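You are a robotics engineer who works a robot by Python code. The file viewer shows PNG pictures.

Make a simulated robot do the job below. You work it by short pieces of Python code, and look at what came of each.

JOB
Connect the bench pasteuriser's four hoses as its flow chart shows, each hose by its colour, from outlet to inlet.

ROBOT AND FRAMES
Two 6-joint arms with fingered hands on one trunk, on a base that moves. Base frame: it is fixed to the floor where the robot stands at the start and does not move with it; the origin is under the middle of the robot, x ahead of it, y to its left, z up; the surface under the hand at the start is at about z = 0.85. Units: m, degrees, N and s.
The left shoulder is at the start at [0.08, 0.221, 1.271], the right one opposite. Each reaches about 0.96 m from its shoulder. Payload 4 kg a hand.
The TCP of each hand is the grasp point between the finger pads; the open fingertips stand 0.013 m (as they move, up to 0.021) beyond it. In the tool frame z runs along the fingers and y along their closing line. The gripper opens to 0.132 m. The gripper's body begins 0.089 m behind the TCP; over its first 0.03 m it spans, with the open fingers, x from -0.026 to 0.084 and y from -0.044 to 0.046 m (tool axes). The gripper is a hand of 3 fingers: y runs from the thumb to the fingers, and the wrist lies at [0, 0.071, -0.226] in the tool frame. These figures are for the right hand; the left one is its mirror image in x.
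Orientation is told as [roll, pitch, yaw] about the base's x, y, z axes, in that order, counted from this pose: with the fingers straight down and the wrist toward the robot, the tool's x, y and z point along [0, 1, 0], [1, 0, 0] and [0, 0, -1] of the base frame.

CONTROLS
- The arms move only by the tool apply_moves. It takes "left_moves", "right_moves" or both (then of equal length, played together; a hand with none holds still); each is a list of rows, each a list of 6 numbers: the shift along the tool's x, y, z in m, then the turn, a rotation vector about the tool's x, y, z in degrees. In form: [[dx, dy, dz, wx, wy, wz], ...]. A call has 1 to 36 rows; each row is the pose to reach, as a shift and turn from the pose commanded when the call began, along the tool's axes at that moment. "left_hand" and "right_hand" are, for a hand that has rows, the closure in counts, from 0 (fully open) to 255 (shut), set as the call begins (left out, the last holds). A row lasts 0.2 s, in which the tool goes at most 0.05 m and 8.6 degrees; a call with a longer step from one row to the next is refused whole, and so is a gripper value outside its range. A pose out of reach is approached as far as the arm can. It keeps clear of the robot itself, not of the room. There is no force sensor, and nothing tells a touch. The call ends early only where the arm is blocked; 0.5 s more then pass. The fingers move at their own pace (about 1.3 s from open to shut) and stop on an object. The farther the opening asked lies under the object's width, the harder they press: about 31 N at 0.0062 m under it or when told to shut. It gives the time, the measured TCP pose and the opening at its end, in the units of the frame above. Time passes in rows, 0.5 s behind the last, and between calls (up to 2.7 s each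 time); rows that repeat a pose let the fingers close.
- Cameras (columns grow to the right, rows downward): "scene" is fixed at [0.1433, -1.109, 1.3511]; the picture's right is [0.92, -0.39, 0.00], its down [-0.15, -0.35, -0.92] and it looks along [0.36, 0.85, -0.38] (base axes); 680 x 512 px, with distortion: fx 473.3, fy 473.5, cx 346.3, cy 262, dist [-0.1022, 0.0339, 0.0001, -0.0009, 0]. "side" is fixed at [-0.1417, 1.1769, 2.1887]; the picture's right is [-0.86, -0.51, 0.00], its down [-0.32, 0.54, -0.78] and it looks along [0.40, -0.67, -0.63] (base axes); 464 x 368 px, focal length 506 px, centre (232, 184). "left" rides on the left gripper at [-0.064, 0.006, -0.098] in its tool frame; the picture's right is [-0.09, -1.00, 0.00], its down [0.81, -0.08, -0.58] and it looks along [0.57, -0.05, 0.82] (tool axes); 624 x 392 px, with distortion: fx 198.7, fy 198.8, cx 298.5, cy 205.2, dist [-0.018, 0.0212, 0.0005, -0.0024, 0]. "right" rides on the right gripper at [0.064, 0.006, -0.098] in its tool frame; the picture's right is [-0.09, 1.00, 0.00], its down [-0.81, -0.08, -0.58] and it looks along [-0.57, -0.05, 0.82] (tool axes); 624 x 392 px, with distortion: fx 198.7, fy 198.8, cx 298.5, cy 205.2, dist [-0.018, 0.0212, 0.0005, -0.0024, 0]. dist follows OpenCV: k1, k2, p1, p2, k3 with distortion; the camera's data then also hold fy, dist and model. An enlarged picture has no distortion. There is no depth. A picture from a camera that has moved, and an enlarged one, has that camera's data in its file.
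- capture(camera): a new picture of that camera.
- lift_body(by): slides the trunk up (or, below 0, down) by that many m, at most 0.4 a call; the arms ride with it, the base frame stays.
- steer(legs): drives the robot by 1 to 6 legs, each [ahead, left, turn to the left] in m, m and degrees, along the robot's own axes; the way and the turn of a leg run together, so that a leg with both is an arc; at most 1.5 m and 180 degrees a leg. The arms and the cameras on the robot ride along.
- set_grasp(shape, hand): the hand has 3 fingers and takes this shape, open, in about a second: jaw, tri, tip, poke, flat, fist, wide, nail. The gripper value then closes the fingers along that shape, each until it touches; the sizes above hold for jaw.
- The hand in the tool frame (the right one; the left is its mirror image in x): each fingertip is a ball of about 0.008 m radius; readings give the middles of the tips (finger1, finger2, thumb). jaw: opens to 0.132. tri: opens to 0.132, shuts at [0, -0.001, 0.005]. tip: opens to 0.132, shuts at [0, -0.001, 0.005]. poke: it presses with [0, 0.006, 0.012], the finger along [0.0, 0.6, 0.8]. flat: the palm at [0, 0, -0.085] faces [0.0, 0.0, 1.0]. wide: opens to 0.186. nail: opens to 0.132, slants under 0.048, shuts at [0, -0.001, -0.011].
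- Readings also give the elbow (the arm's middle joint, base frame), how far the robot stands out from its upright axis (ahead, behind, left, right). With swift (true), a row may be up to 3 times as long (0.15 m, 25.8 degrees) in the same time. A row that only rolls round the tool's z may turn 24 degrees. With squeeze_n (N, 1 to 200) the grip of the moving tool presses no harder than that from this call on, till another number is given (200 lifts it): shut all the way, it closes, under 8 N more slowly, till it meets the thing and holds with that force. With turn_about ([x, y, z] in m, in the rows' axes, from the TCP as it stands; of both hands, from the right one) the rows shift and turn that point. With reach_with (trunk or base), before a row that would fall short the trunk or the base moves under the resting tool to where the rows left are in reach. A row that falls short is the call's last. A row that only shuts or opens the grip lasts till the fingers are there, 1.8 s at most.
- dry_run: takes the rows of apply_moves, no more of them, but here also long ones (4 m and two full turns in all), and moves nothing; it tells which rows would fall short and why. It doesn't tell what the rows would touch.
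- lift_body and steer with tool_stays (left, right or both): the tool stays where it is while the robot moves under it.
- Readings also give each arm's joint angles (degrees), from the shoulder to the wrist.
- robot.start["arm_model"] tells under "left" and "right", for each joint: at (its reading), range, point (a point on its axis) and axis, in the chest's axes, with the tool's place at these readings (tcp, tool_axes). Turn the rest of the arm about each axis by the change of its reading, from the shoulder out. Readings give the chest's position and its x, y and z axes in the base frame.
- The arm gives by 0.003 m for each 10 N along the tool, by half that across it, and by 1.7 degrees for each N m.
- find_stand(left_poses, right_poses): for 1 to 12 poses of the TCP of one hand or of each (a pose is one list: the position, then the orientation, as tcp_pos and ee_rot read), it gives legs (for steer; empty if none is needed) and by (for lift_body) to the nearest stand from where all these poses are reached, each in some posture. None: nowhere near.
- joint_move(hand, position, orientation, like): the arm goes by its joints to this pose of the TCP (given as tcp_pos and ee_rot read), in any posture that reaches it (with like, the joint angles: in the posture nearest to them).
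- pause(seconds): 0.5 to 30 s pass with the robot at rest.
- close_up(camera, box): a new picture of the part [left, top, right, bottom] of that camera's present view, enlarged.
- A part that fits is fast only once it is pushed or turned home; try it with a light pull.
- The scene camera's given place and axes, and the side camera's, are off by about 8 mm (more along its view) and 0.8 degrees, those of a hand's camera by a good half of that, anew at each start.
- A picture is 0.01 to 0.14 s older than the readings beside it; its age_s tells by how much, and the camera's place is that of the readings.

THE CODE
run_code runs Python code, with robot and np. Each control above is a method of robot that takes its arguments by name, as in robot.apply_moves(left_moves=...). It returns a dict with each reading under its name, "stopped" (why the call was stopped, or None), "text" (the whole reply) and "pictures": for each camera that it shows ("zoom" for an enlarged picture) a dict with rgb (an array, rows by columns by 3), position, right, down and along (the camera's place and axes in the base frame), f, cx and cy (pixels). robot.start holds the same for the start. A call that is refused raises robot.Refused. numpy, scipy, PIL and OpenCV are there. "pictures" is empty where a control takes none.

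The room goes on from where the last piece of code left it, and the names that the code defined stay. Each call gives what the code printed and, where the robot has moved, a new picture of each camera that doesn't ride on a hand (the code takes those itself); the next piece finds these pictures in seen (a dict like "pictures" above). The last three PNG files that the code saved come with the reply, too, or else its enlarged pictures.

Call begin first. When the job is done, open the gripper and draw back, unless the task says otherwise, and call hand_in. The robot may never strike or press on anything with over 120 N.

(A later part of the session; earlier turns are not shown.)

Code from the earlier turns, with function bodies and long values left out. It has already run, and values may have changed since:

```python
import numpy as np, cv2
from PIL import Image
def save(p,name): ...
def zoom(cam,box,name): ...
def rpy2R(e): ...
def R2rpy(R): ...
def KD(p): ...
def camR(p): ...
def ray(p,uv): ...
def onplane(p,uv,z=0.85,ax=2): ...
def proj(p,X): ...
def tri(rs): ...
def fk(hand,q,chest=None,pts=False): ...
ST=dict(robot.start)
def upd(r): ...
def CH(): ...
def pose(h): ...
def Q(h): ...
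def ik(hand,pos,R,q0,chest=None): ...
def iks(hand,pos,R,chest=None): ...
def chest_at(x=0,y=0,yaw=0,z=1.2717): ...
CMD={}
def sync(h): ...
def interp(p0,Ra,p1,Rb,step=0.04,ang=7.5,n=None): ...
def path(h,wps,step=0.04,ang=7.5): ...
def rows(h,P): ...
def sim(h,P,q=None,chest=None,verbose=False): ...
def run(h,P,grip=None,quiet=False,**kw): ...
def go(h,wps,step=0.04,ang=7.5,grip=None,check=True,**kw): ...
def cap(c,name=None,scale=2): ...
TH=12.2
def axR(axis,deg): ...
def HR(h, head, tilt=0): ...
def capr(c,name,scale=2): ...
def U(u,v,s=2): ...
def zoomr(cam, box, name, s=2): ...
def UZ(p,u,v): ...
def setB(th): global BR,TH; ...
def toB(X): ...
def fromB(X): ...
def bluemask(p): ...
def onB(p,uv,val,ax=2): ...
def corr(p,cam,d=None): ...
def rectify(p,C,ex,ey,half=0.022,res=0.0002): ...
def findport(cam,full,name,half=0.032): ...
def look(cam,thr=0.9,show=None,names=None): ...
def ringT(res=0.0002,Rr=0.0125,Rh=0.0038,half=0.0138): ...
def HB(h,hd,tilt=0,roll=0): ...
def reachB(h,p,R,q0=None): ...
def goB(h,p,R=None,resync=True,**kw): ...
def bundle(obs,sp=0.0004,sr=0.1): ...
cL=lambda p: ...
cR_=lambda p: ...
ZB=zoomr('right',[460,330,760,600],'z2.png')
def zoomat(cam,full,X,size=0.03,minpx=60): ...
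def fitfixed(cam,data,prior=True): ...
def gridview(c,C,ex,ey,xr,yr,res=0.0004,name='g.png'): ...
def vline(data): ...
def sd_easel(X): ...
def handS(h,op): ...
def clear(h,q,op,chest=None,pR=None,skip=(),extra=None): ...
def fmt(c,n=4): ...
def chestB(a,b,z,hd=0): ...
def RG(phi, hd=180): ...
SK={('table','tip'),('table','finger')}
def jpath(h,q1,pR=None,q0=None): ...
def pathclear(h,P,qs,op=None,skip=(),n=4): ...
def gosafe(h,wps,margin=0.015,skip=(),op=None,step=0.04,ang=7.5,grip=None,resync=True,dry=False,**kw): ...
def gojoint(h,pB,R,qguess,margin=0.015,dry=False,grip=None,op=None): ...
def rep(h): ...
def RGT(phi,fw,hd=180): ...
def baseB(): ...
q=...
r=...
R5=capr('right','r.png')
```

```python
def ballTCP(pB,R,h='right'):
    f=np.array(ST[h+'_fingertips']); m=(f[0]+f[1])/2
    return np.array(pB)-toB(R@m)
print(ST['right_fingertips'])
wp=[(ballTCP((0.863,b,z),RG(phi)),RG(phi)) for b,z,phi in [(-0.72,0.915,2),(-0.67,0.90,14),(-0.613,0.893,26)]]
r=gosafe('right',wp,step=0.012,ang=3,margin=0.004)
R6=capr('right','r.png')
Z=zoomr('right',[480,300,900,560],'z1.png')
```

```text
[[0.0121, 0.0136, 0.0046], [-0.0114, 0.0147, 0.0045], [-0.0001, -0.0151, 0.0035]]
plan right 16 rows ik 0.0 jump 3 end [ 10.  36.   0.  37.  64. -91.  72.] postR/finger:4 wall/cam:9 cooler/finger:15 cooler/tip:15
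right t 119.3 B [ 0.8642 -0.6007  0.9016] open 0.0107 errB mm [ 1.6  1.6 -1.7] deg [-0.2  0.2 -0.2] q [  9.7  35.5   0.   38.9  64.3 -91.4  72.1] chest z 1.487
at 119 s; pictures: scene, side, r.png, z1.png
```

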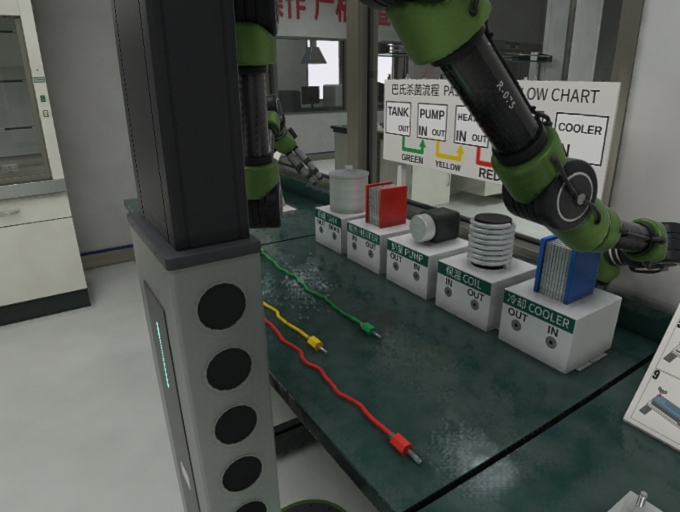

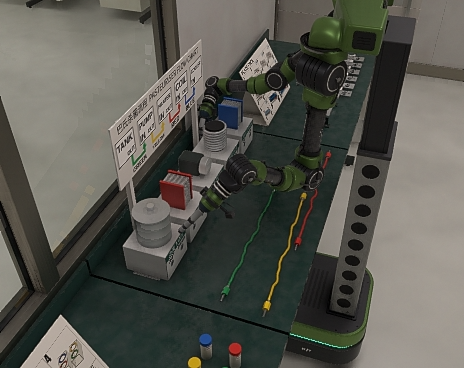

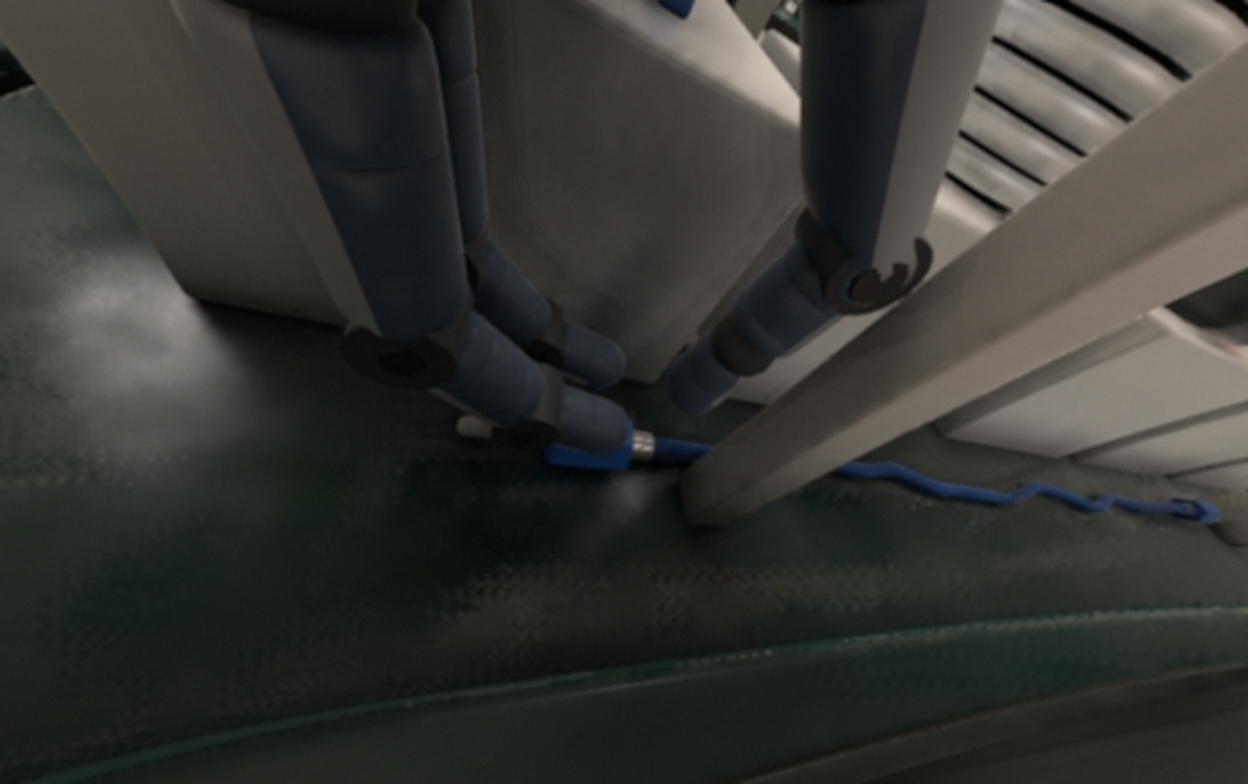

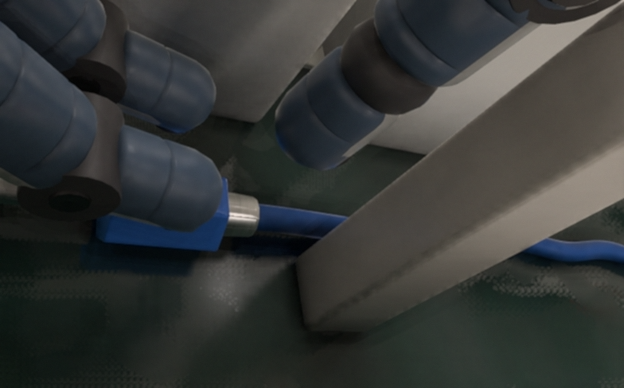

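```python
X,e=tri([ray(cR_(R5),U(971,439)),ray(cR_(R6),U(459,427)),ray(cR_(ZB),UZ(ZB,242,160))]); print('tip',toB(X),e)
X,e=tri([ray(cR_(R5),U(1178,412)),ray(cR_(Z),UZ(Z,259,217)),ray(cR_(ZB),UZ(ZB,190,88))]); print('collar',toB(X),e)
def balls(h='right'):
    p,R=pose(h); return np.array([toB(p+R@np.array(t)) for t in ST[h+'_fingertips']])
print(balls())
def nudge(h,dB,n=None,step=0.005,hold=0,grip=None,quiet=False,**kw):
    p,R=CMD[h]; d=fromB(dB); n=n or max(1,int(np.ceil(np.linalg.norm(d)/step)))
    P=[(p+d*k/n,R) for k in range(1,n+1)]+[(p+d,R)]*hold
    return run(h,P,grip,quiet,**kw)
sync('right')
m=balls()[:2].mean(0)
nudge('right',np.array([0.863,-0.610,0.879])-m); print(balls())
nudge('right',(0,0,-0.004)); print(balls())
nudge('right',(0,0,-0.004)); print(balls())
Z=zoomr('right',[440,300,860,560],'z1.png')
```

```text
tip [ 0.8632 -0.6483  0.8624] [0.0013690588835536441, 0.0010204694852103489, 0.0004938761122833022]
collar [ 0.8634 -0.5808  0.864 ] [0.0020247436178660976, 0.0006566732024359978, 0.0019571065304222913]
[[ 0.8762 -0.611   0.8915]
 [ 0.8527 -0.6119  0.8912]
 [ 0.8642 -0.5856  0.905 ]]
right t 120.4 B [ 0.8617 -0.5992  0.8895] open 0.0107 errB mm [-1.  -0.   0.2] deg [0. 0. 0.] q [  9.5  36.6   0.   34.7  64.4 -90.   69.4] chest z 1.487
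[[ 0.8738 -0.6095  0.8794]
 [ 0.8503 -0.6105  0.8791]
 [ 0.8617 -0.5841  0.8929]]
right t 121.1 B [ 0.8616 -0.5991  0.8855] open 0.0107 errB mm [-1.2  0.1  0.2] deg [0. 0. 0.] q [  9.5  37.3   0.   32.7  64.4 -89.4  68.2] chest z 1.487
[[ 0.8736 -0.6094  0.8754]
 [ 0.8501 -0.6103  0.8751]
 [ 0.8615 -0.584   0.8889]]
right t 121.9 B [ 0.8624 -0.6008  0.8828] open 0.0109 errB mm [-0.3 -1.5  1.5] deg [-0.  -0.1 -0. ] q [  9.6  38.2   0.   30.5  64.4 -88.8  67. ] chest z 1.4871
[[ 0.8744 -0.6104  0.8724]
 [ 0.8502 -0.6112  0.8731]
 [ 0.8624 -0.5857  0.8862]]
at 122 s; pictures: scene, side, z1.png
```

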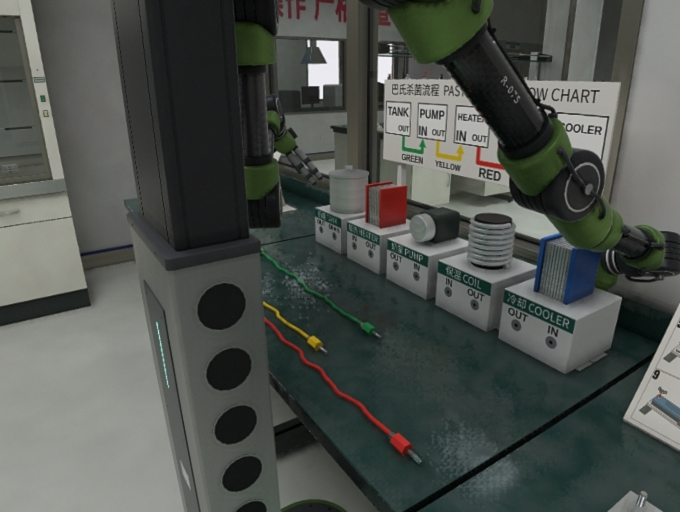

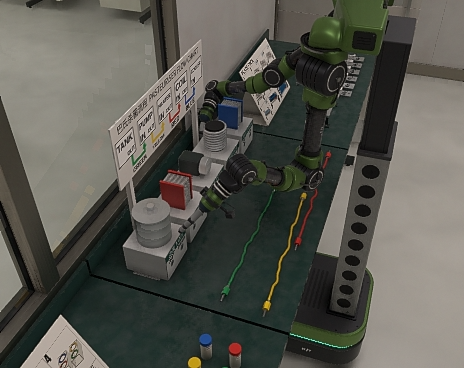

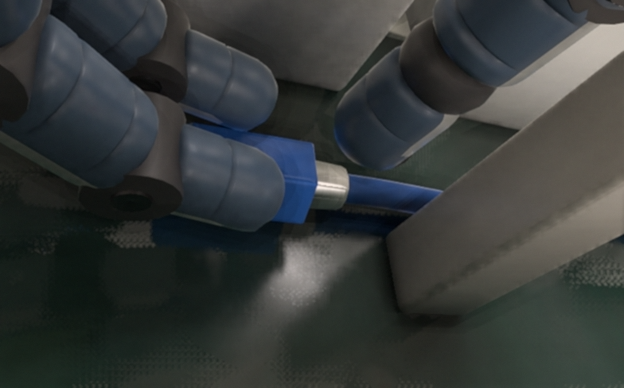

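```python
nudge('right',(0,0,-0.0015)); 
nudge('right',(0,-0.03,0),step=0.004); print(balls())
Z=zoomr('right',[440,300,860,560],'z1.png')
```

```text
right t 123.0 B [ 0.8626 -0.6005  0.8825] open 0.0115 errB mm [-0.1 -1.3  2.7] deg [-0.  -0.2  0.1] q [  9.5  38.5   0.   29.9  64.4 -88.7  66.7] chest z 1.487
right t 125.1 B [ 0.8639 -0.628   0.8831] open 0.0113 errB mm [1.1 1.2 3.3] deg [ 0.1 -0.3  0.2] q [ 12.4  41.8   0.   23.7  63.4 -89.8  62.8] chest z 1.4858
[[ 0.876  -0.6376  0.8727]
 [ 0.8518 -0.6385  0.8733]
 [ 0.8638 -0.6129  0.8865]]
at 125 s; pictures: scene, side, z1.png
```

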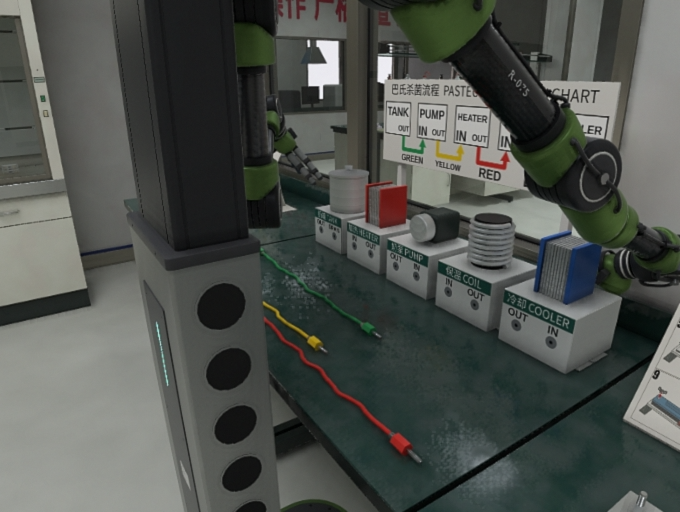

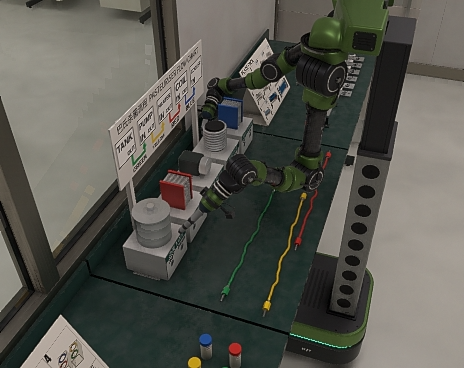

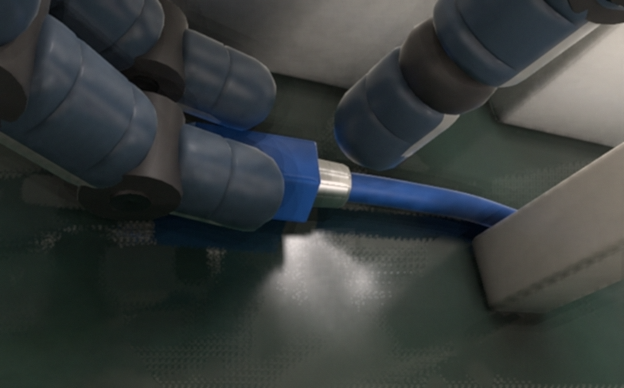

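```python
f=np.array(ST['right_fingertips']); mB=(f[0]+f[1])/2
p,R=CMD['right']; b0=toB(p+R@mB); print(b0)
def dragwp(b,phi):
    Rn=axR(BR[:,0],phi-26)@R
    return (np.array([0.8625,b,b0[2]])-toB(Rn@mB),Rn)
r=gosafe('right',[dragwp(-0.68,14),dragwp(-0.72,5)],step=0.004,ang=1.5,margin=0.004,skip=SK,resync=False); print(balls())
Z=zoomr('right',[440,300,860,560],'z1.png')
```

```text
[ 0.8627 -0.6393  0.8697]
plan right 20 rows ik 0.0 jump 5 end [ 13.  36.   0.  41.  44. -89.  73.] cooler/palm:8 wall/cam:9 cooler/finger:15 cooler/tip:16
right t 129.6 B [ 0.8624 -0.7068  0.8778] open 0.0123 errB mm [-0.2  0.3  2.3] deg [ 0.1 -0.3 -0.1] q [ 13.   34.5   0.   44.8  43.8 -90.7  73.9] chest z 1.4858
[[ 0.8742 -0.7219  0.8711]
 [ 0.8501 -0.7209  0.8712]
 [ 0.8624 -0.6914  0.8756]]
at 130 s; pictures: scene, side, z1.png
```

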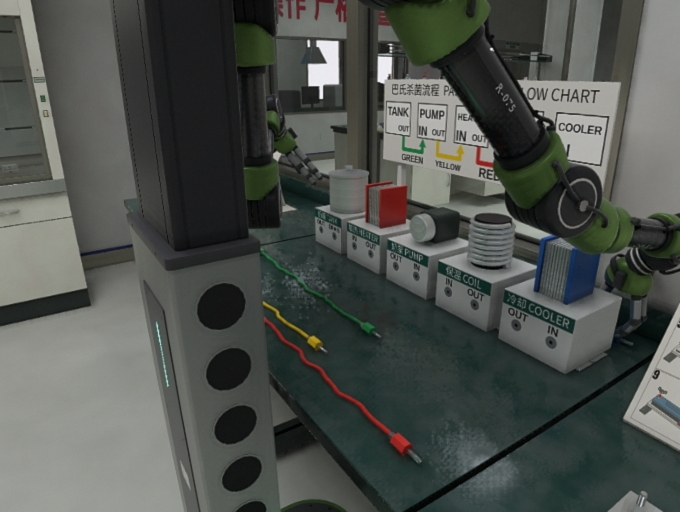

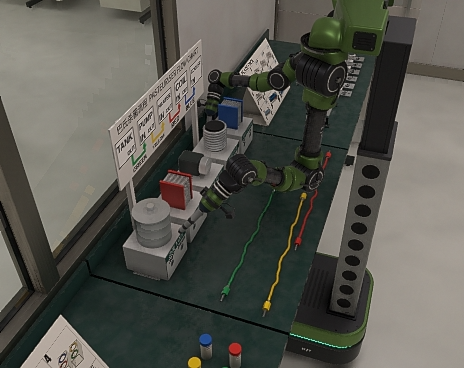

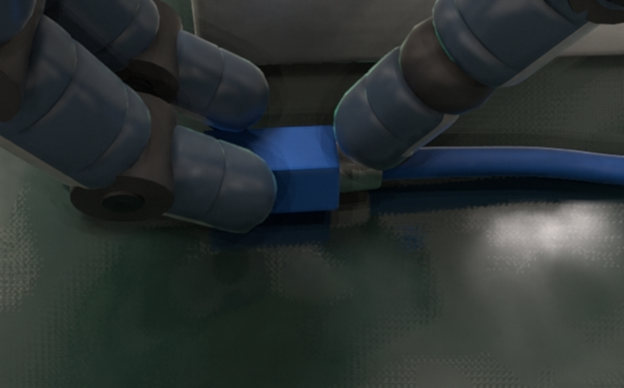

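```python
r=gosafe('right',[dragwp(-0.745,1),dragwp(-0.776,-3)],step=0.004,ang=1.5,margin=0.004,skip=SK,resync=False); print(balls())
nudge('right',(0,0.002,0.03),step=0.006)
R7=capr('right','r.png')
Z7=zoomr('right',[440,300,860,560],'z1.png')
```

```text
plan right 15 rows ik 0.0 jump 3 end [ 15.  37.   0.  41.  35. -89.  72.] wall/cam:9 cooler/palm:11 easel/fore:15 cooler/finger:15
right t 132.9 B [ 0.8627 -0.757   0.8805] open 0.0129 errB mm [0.1 5.4 6.9] deg [ 0.9 -0.5  0.1] q [ 15.4  35.6   0.   44.7  36.5 -90.6  72.4] chest z 1.4871
[[ 0.8744 -0.7719  0.875 ]
 [ 0.8504 -0.7719  0.8757]
 [ 0.8636 -0.7411  0.8758]]
right t 134.6 B [ 0.8615 -0.7601  0.9027] open 0.0119 errB mm [-1.1  0.2 -0.9] deg [ 0.2 -0.1 -0.1] q [ 15.3  33.2   0.   53.1  36.  -95.3  76.3] chest z 1.4867
at 135 s; pictures: scene, side, r.png, z1.png
```

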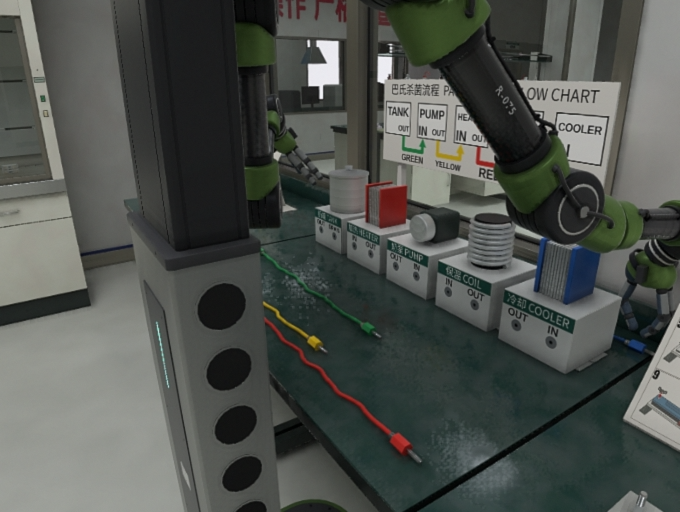

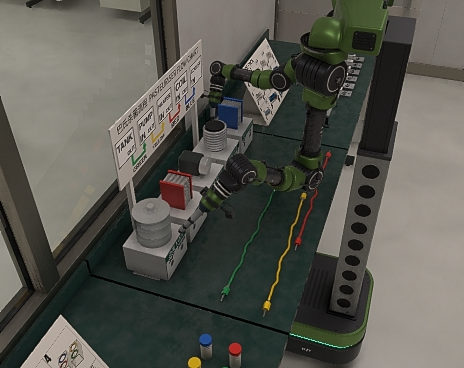

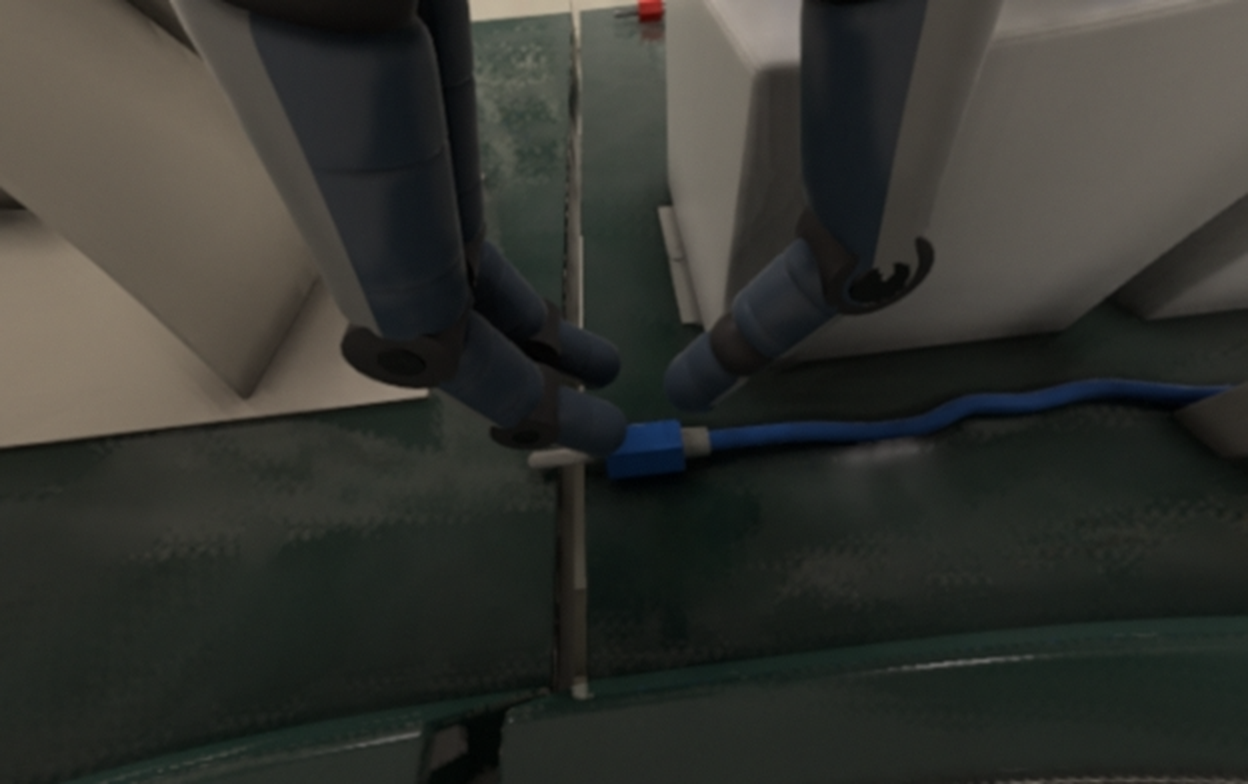

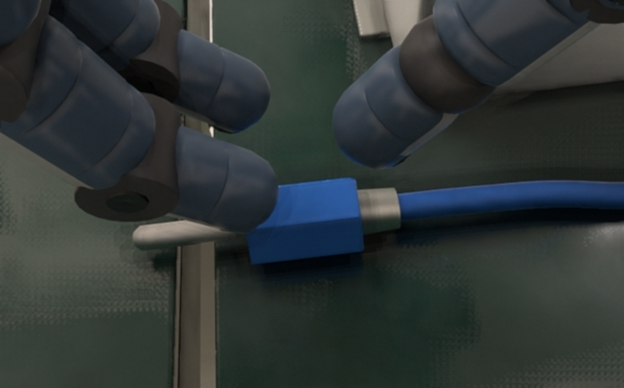

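```python
PL=dict(hl=0.030,hr=0.011,pl=0.030,pr=0.0035,cl=0.010,cr=0.0055)
def frame_u(u):
    u=np.array(u,float)/np.linalg.norm(u); s=np.cross([0,0,1.],u); s/=np.linalg.norm(s); return np.c_[u,s,np.cross(u,s)]
def plugpts(C,Rp):
    h=PL['hl']/2; a6=np.radians(np.arange(6)*60); a=np.radians(np.arange(0,360,15))
    ring=lambda x,r,aa:np.c_[np.full(len(aa),x),r*np.cos(aa),r*np.sin(aa)]
    hexp=np.r_[ring(h,PL['hr'],a6),ring(-h,PL['hr'],a6)]
    L=h+PL['pl']; pr=PL['pr']
    pin=np.r_[ring(h,pr,a),ring(L-0.0025,pr,a),ring(L-0.001,pr*0.85,a),ring(L,pr*0.55,a)]
    col=np.r_[ring(-h,PL['cr']*1.08,a),ring(-h-PL['cl'],PL['cr']*0.95,a)]
    return [C+x@Rp.T for x in(hexp,pin,col)]
def overlay(c,C,Rp,name=None,rot=True,im=None,scale=2,gam=0.7):
    if im is None:
        im=cv2.resize(c['rgb'],None,fx=scale,fy=scale,interpolation=cv2.INTER_CUBIC); im=np.clip(255*(im/255.)**gam,0,255).astype(np.uint8)
    hexp,pin,col=[(proj(c,x)+0.5)*scale-0.5 for x in plugpts(C,Rp)]
    I=lambda p:tuple(int(round(v*16)) for v in p)
    for i in range(6):
        for a,b in((i,(i+1)%6),(i+6,(i+1)%6+6),(i,i+6)): cv2.line(im,I(hexp[a]),I(hexp[b]),(255,0,255),1,cv2.LINE_AA,4)
    for x in(pin,col): cv2.polylines(im,[np.round(cv2.convexHull(x.astype(np.float32))*16).astype(np.int32)],True,(255,128,0),1,cv2.LINE_AA,4)
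    if name: Image.fromarray(im[::-1,::-1] if rot else im).save(name)
    return im
c7=cR_(Z7)
tip=onB(c7,UZ(Z7,134,239),0.8595); col=onB(c7,UZ(Z7,400,207),0.8595); print(tip,col,np.linalg.norm(tip-col))
u=(tip-col)/np.linalg.norm(tip-col); Cb=col+u*0.025; print(Cb,u)
overlay(c7,fromB(Cb),frame_u(fromB(u)),'o.png')
for tl in (0,8,15):
    R=HB('right',90,tl); X=Cb+[0,0,0.006]
    q,e=ik('right',fromB(X),R,[20,35,0,45,15,-60,150]); print(tl,np.round(q),round(e,4),fmt(clear('right',q,0.034,skip=SK),6))
```

```text
[ 0.8603 -0.8079  0.8595] [ 0.8606 -0.7394  0.8595] 0.0684942714222506
[ 0.8605 -0.7644  0.8595] [-0.0044 -1.      0.    ]
0 [ 11.  19.   0.  68.   9. -48. 166.] 0.0 lip/finger:9 cooler/palm:10 cooler/finger:13 cooler/tip:16 coolerT/fore:21 coolerT/wrist:27
8 [ 14.  20.   0.  66.  20. -50. 161.] 0.0 lip/finger:9 easel/wrist:10 cooler/finger:14 cooler/tip:16 cooler/palm:24 easel/fore:29
15 [ 17.  22.   0.  63.  29. -51. 157.] 0.0 easel/wrist:-17 easel/fore:3 easel/flange:8 lip/finger:9 cooler/finger:15 cooler/tip:16
at 135 s; pictures: o.png
```

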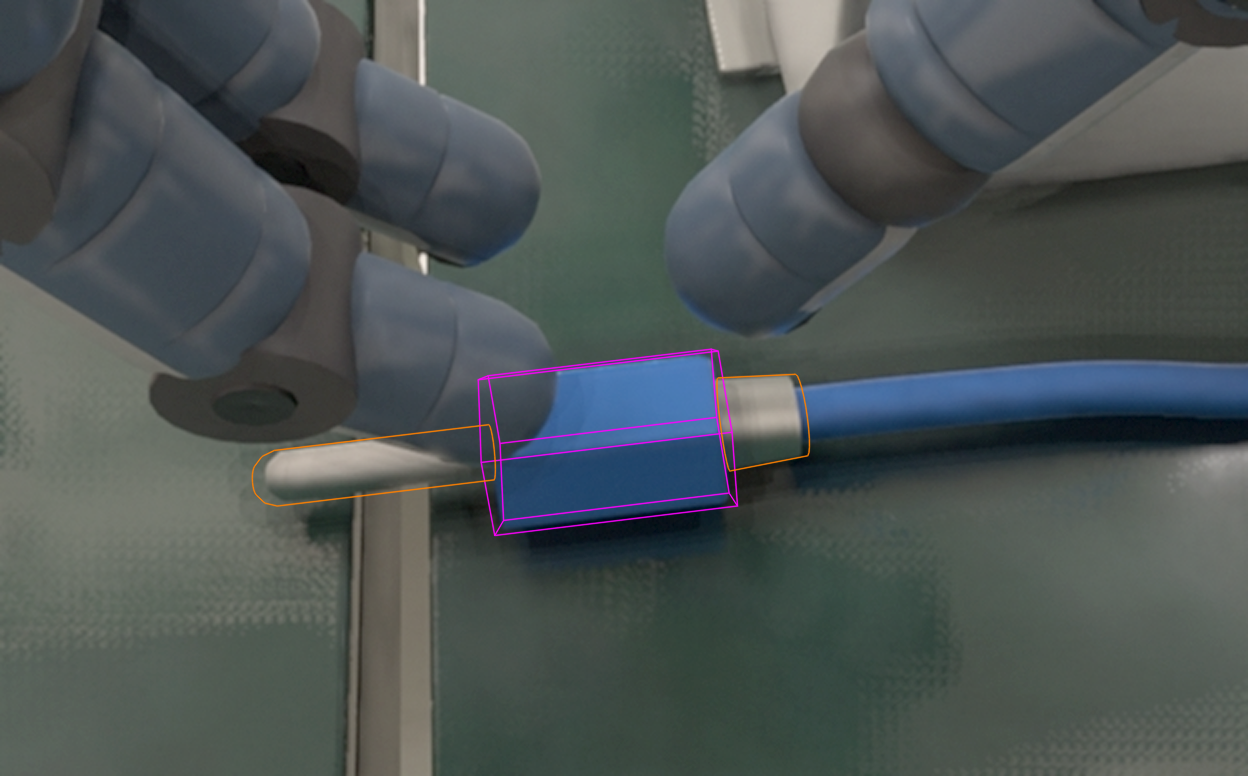

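```python
PL.update(hl=0.029,hr=0.0104,pl=0.029)
wp=[((0.862,-0.766,0.935),RG(-4)),((0.862,-0.768,0.935),HB('right',135,0)),((0.8605,-0.765,0.91),HB('right',90,3))]
r=gosafe('right',wp,step=0.012,ang=5,margin=0.005,op=0.013)
if r:
    nudge('right',(0,0,0),grip=190)
    R8=capr('right','r.png')
    Z8=zoomr('right',[440,300,860,660],'z1.png')
    overlay(cR_(Z8),fromB(Cb),frame_u(fromB(u)),'o.png'); print(balls())
```

```text
plan right 23 rows ik 0.0 jump 6 end [ 12.  19.   0.  76.  12. -56. 166.] wall/cam:10 easel/wrist:13 cooler/finger:15 easel/fore:20
right t 139.7 B [ 0.8616 -0.7659  0.9112] open 0.0119 errB mm [ 1.1 -0.9  1.2] deg [ 0.1 -0.2  0.2] q [ 12.8  18.3   0.   77.2  12.4 -56.7 165.6] chest z 1.4867
right t 140.5 B [ 0.8616 -0.7659  0.9111] open 0.0332 errB mm [ 1.1 -0.9  1.1] deg [ 0.1 -0.3  0.3] q [ 12.7  18.3   0.   77.2  12.4 -56.6 165.6] chest z 1.4867
[[ 0.8371 -0.7777  0.9038]
 [ 0.8374 -0.7535  0.9066]
 [ 0.8877 -0.766   0.9072]]
at 141 s; pictures: scene, side, r.png, z1.png, o.png
```

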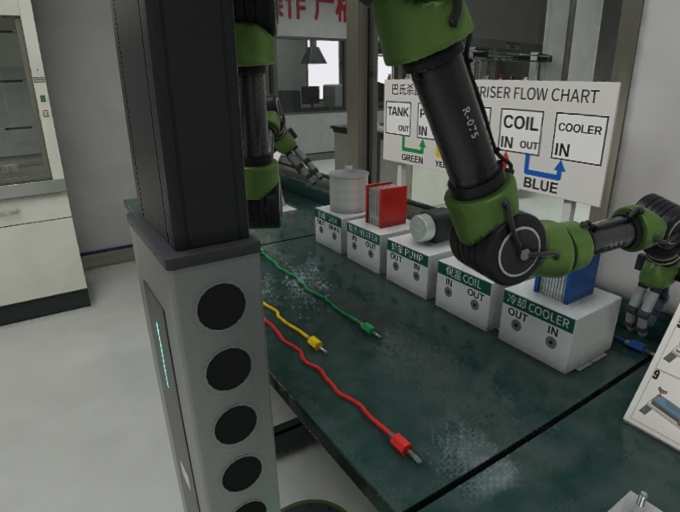

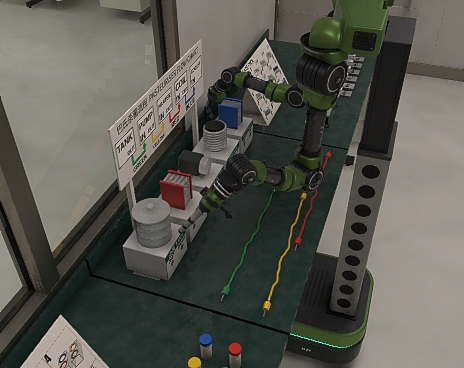

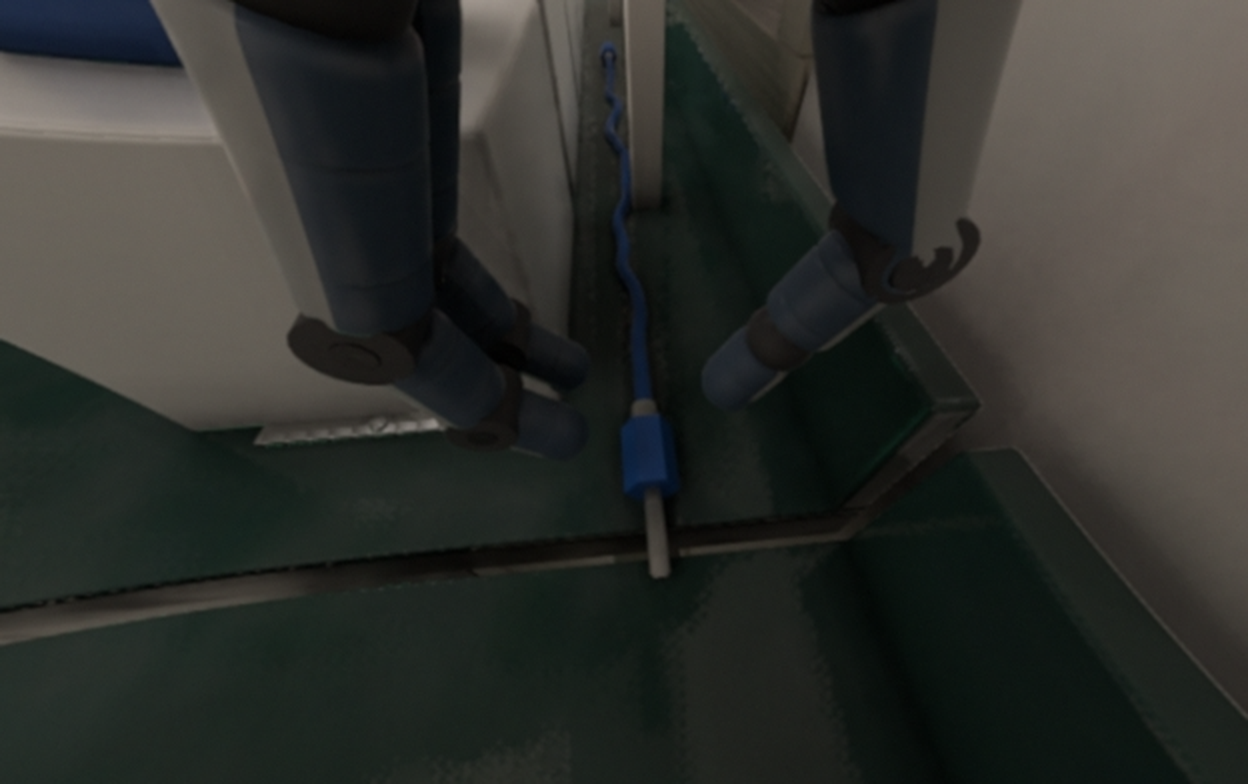

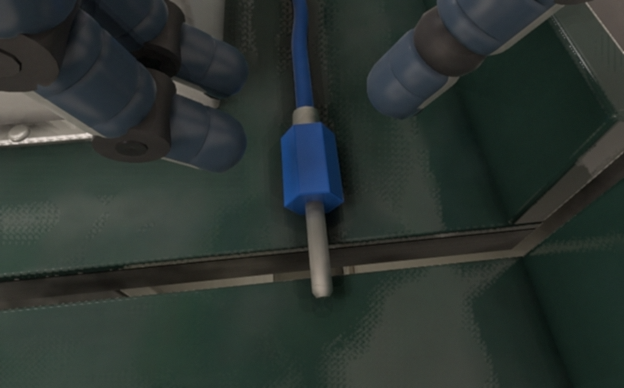

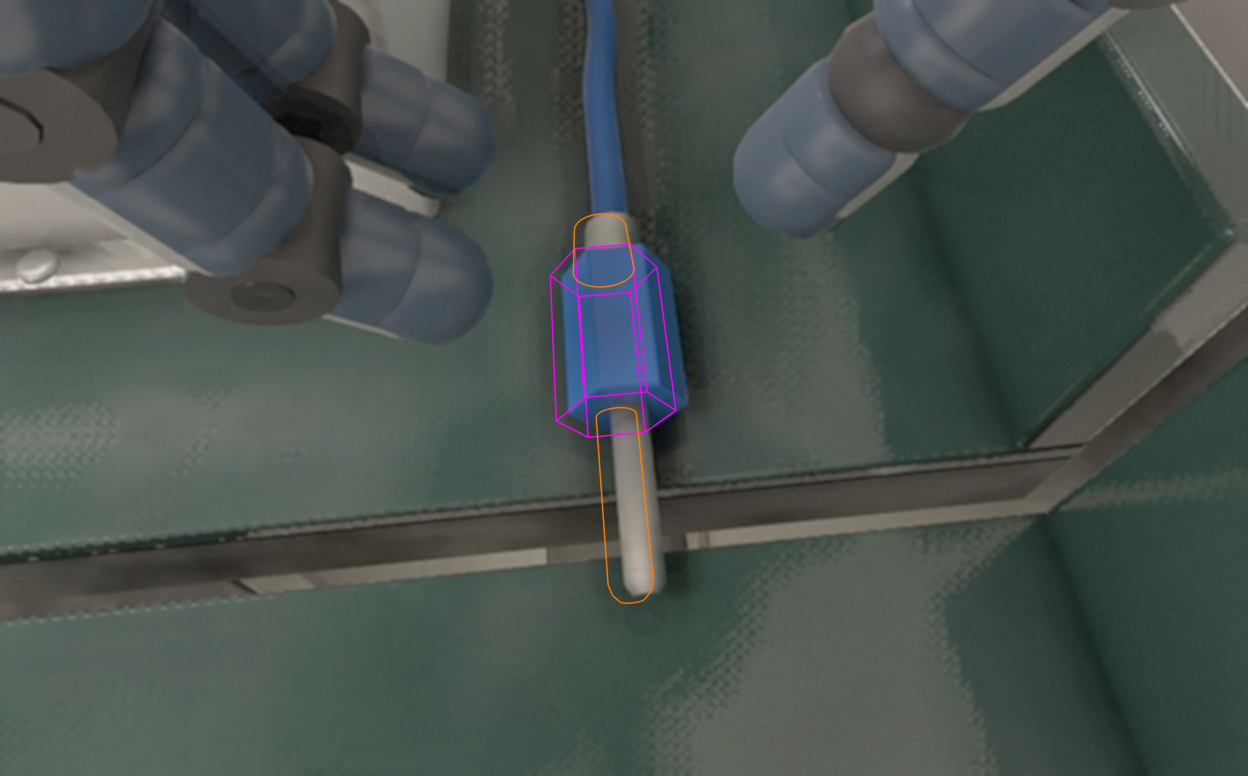

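```python
sync('right')
nudge('right',np.array([0.8615,-0.764,0.8645])-toB(pose('right')[0]),step=0.008); print(balls())
r=nudge('right',(0,0,0),grip=255,squeeze_n=20); print(balls())
Z=zoomr('right',[440,250,860,610],'z1.png')
nudge('right',(0,0,0.025),step=0.006)
Z=zoomr('right',[440,250,860,610],'z2.png')
```

```text
right t 142.1 B [ 0.8603 -0.7637  0.8663] open 0.0338 errB mm [-1.2  0.3  1.8] deg [0. 0. 0.] q [ 12.5  18.8   0.   68.8  13.5 -49.  163.7] chest z 1.4868
[[ 0.8359 -0.776   0.8604]
 [ 0.8352 -0.7518  0.8612]
 [ 0.8864 -0.7637  0.8624]]
right t 143.5 B [ 0.8595 -0.7649  0.865 ] open 0.0176 errB mm [-2.  -0.9  0.5] deg [-0.1  0.2 -0. ] q [ 12.5  18.9   0.   68.6  13.4 -49.  163.7] chest z 1.4867
[[ 0.8439 -0.7763  0.8595]
 [ 0.8446 -0.7529  0.8608]
 [ 0.8756 -0.7654  0.8629]]
right t 145.0 B [ 0.8609 -0.7636  0.8894] open 0.0176 errB mm [-0.6  0.4 -0.1] deg [-0.1  0.1 -0. ] q [ 12.4  18.4   0.   73.5  12.5 -53.2 165.1] chest z 1.4867
at 145 s; pictures: scene, side, z1.png, z2.png
```

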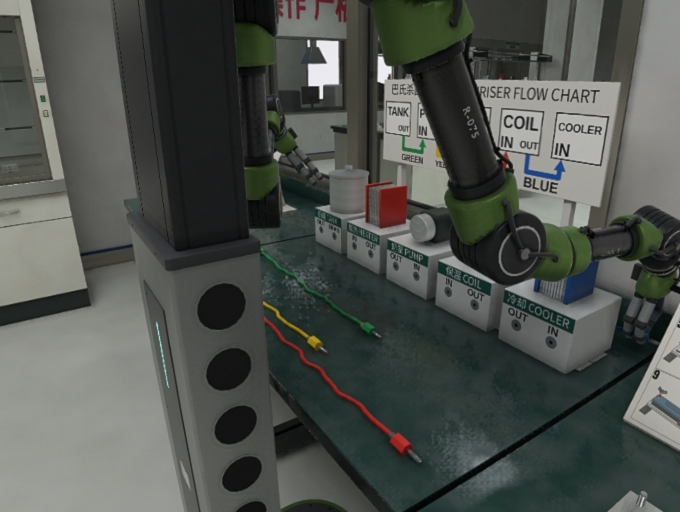

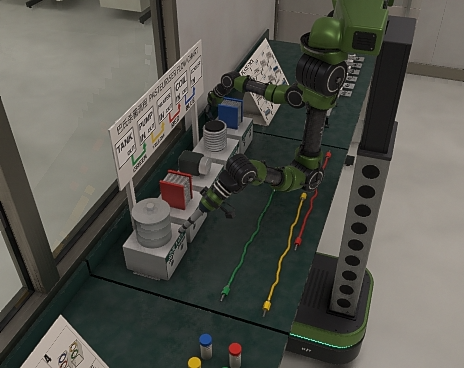

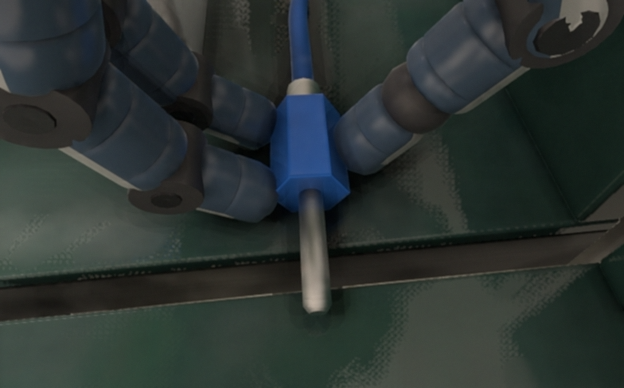

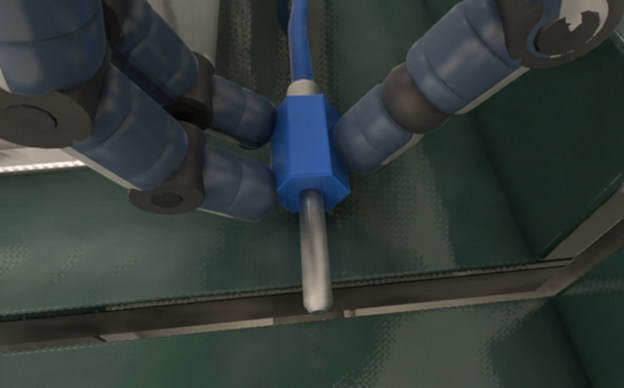

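```python
r=gosafe('right',[((0.865,-0.768,1.0),HB('right',92,2)),((0.868,-0.775,1.10),HB('right',95,0)),((0.868,-0.80,1.17),axR(BR[:,1],-8)@HB('right',98,0))],step=0.015,ang=4,margin=0.005)
R9=capr('right','r.png')
z=zoom('side',[170,20,310,160],'z2.png')
```

```text
plan right 20 rows ik 0.0 jump 2 end [ 17.  29.   0. 105.  17. -88. 162.] cooler/finger:14 lip/finger:18 cooler/tip:21 easel/wrist:31
right t 149.5 B [ 0.8675 -0.8001  1.1707] open 0.0118 errB mm [-0.5 -0.1  0.7] deg [ 0.   0.  -0.1] q [ 16.9  28.4   0.  105.7  17.  -88.6 162.3] chest z 1.4867
at 150 s; pictures: scene, side, r.png, z2.png
```

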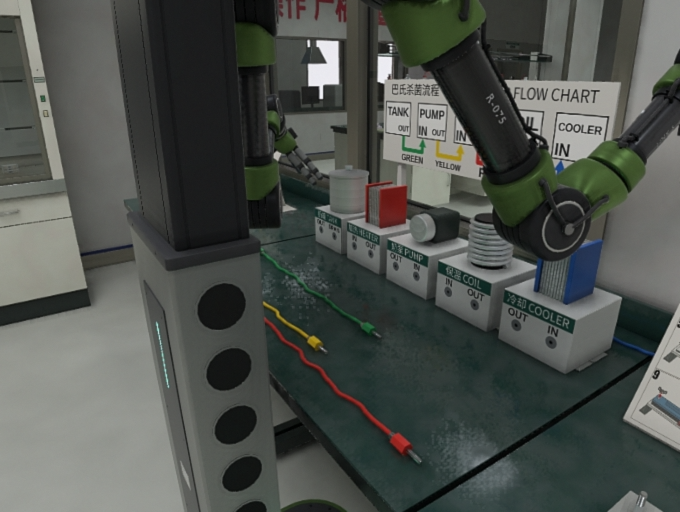

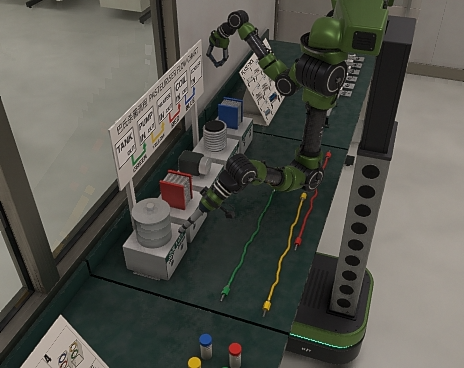

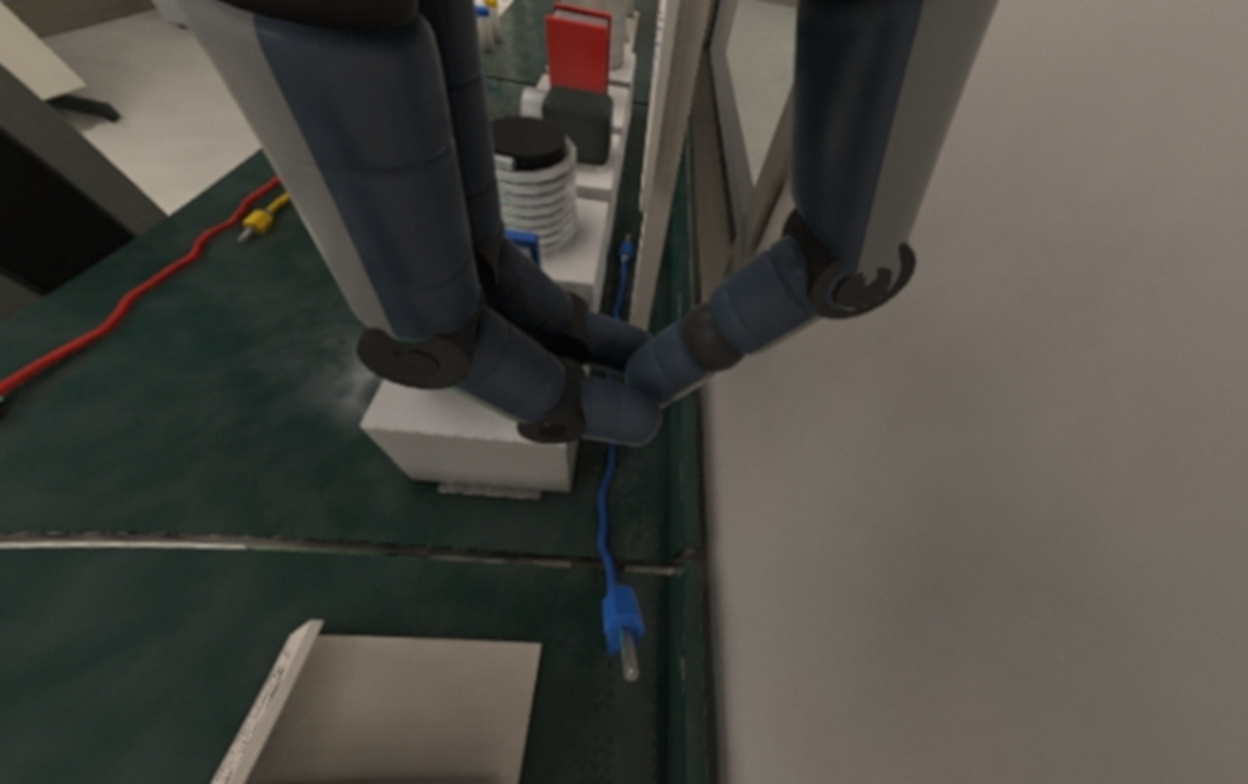

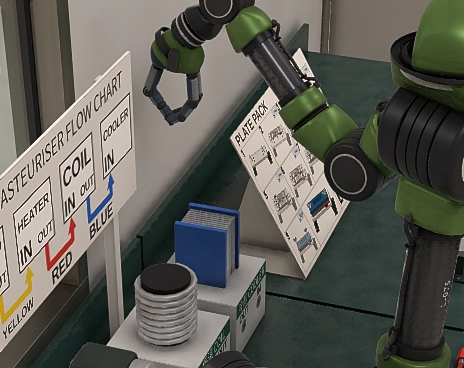

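```python
r=upd(robot.pause(seconds=1.5)); print(ST['right_opening'],ST['right_fingertips'])
R10=capr('right','r.png')
Z=zoomr('right',[480,480,780,720],'z1.png')
z=zoom('scene',[570,280,680,400],'z2.png')
```

```text
0.0 [[0.0123, 0.0022, 0.0033], [-0.0117, 0.0021, 0.0036], [-0.0006, -0.001, 0.002]]
at 151 s; pictures: scene, side, r.png, z1.png, z2.png
```

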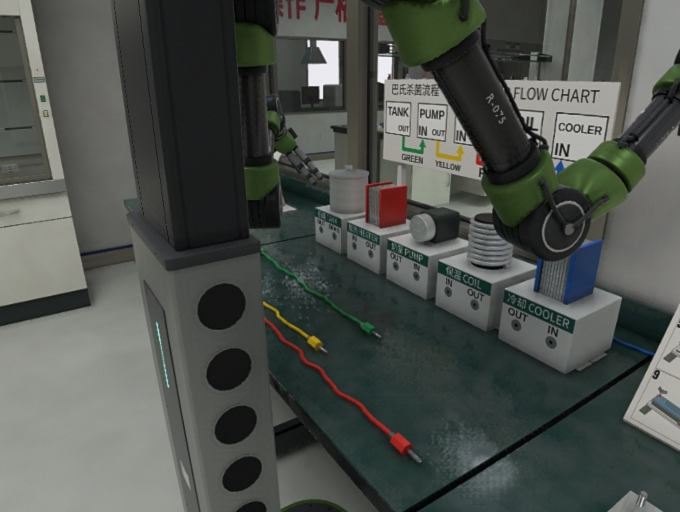

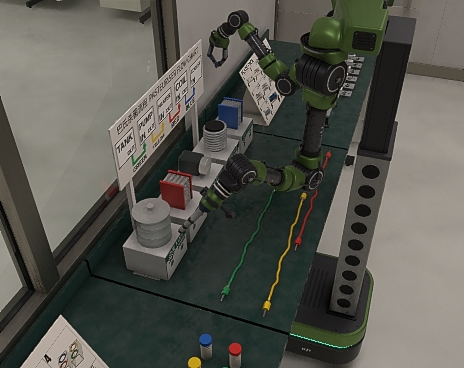

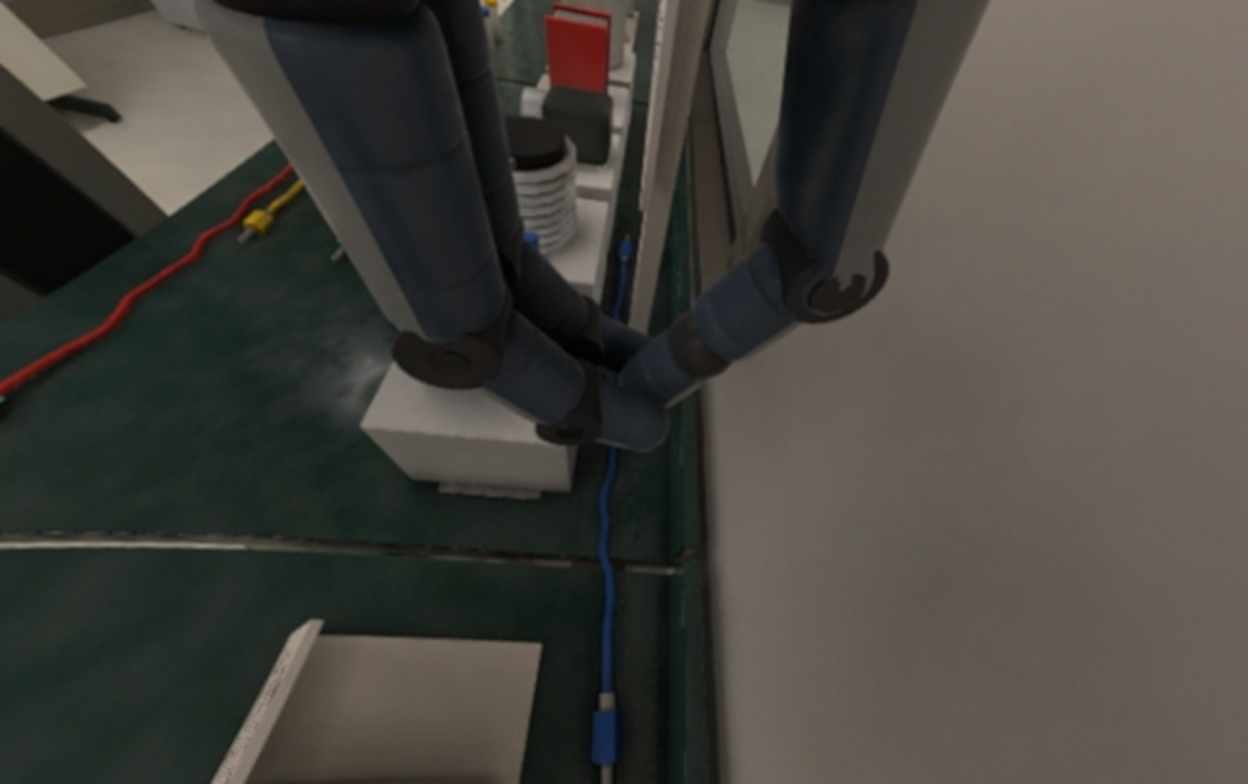

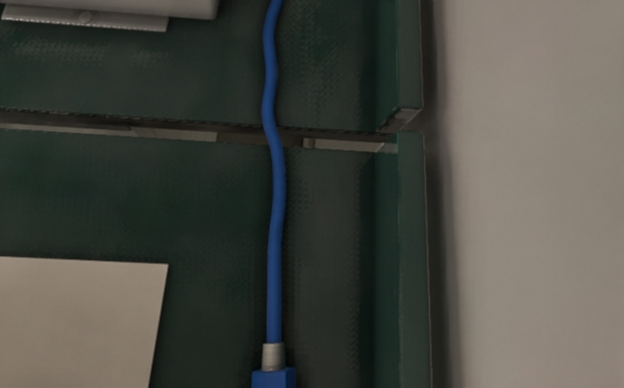

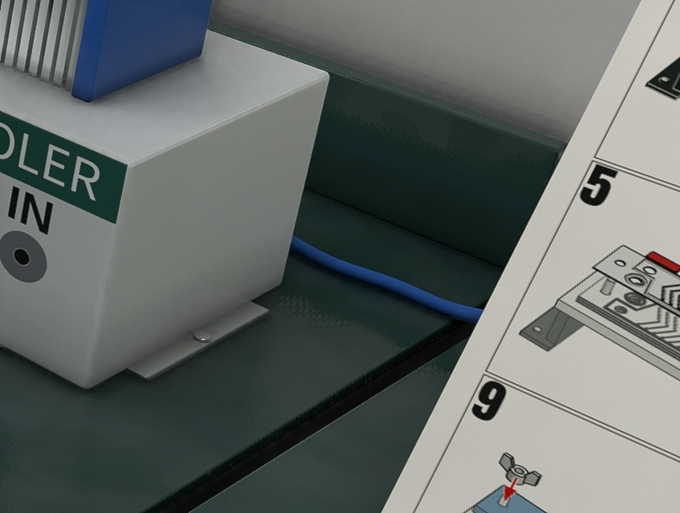

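```python
c=cR_(R10)
print('collar',onB(c,U(607,694),0.859),'hexrear',onB(c,U(605,712),0.862),'hexfront',onB(c,U(604,765),0.862),'far',onB(c,U(626,250),0.859))
print('easel base',onB(c,U(541,644),0.852),onB(c,U(520,783),0.852))
for uv in [(612,455),(603,505),(604,550),(611,600),(608,660)]: print(onB(c,U(*uv),0.854))
r=gosafe('right',[((0.86,-0.93,1.19),axR(BR[:,1],-8)@HB('right',105,-3))],step=0.02,grip=170,op=0.045)
R11=capr('right','r.png')
```

```text
collar [ 0.88  -0.89   0.859] hexrear [ 0.8794 -0.9005  0.862 ] hexfront [ 0.8815 -0.929   0.862 ] far [ 0.8569 -0.3376  0.859 ]
easel base [ 0.8218 -0.8596  0.852 ] [ 0.8229 -0.94    0.852 ]
[ 0.8663 -0.6853  0.854 ]
[ 0.862  -0.7405  0.854 ]
[ 0.8673 -0.7831  0.854 ]
[ 0.8777 -0.8246  0.854 ]
[ 0.8791 -0.8683  0.854 ]
plan right 7 rows ik 0.0 jump 3 end [ 30.  35.   0.  96.  28. -91. 145.] wall/finger:35 wall/tip:52 wall/palm:60 easel/finger:64
right t 153.4 B [ 0.8623 -0.9301  1.1902] open 0.0421 errB mm [ 2.3 -0.1  0.2] deg [-0.   0.   0.1] q [ 30.4  35.3   0.   97.1  28.3 -91.6 145. ] chest z 1.4867
at 153 s; pictures: scene, side, r.png
```

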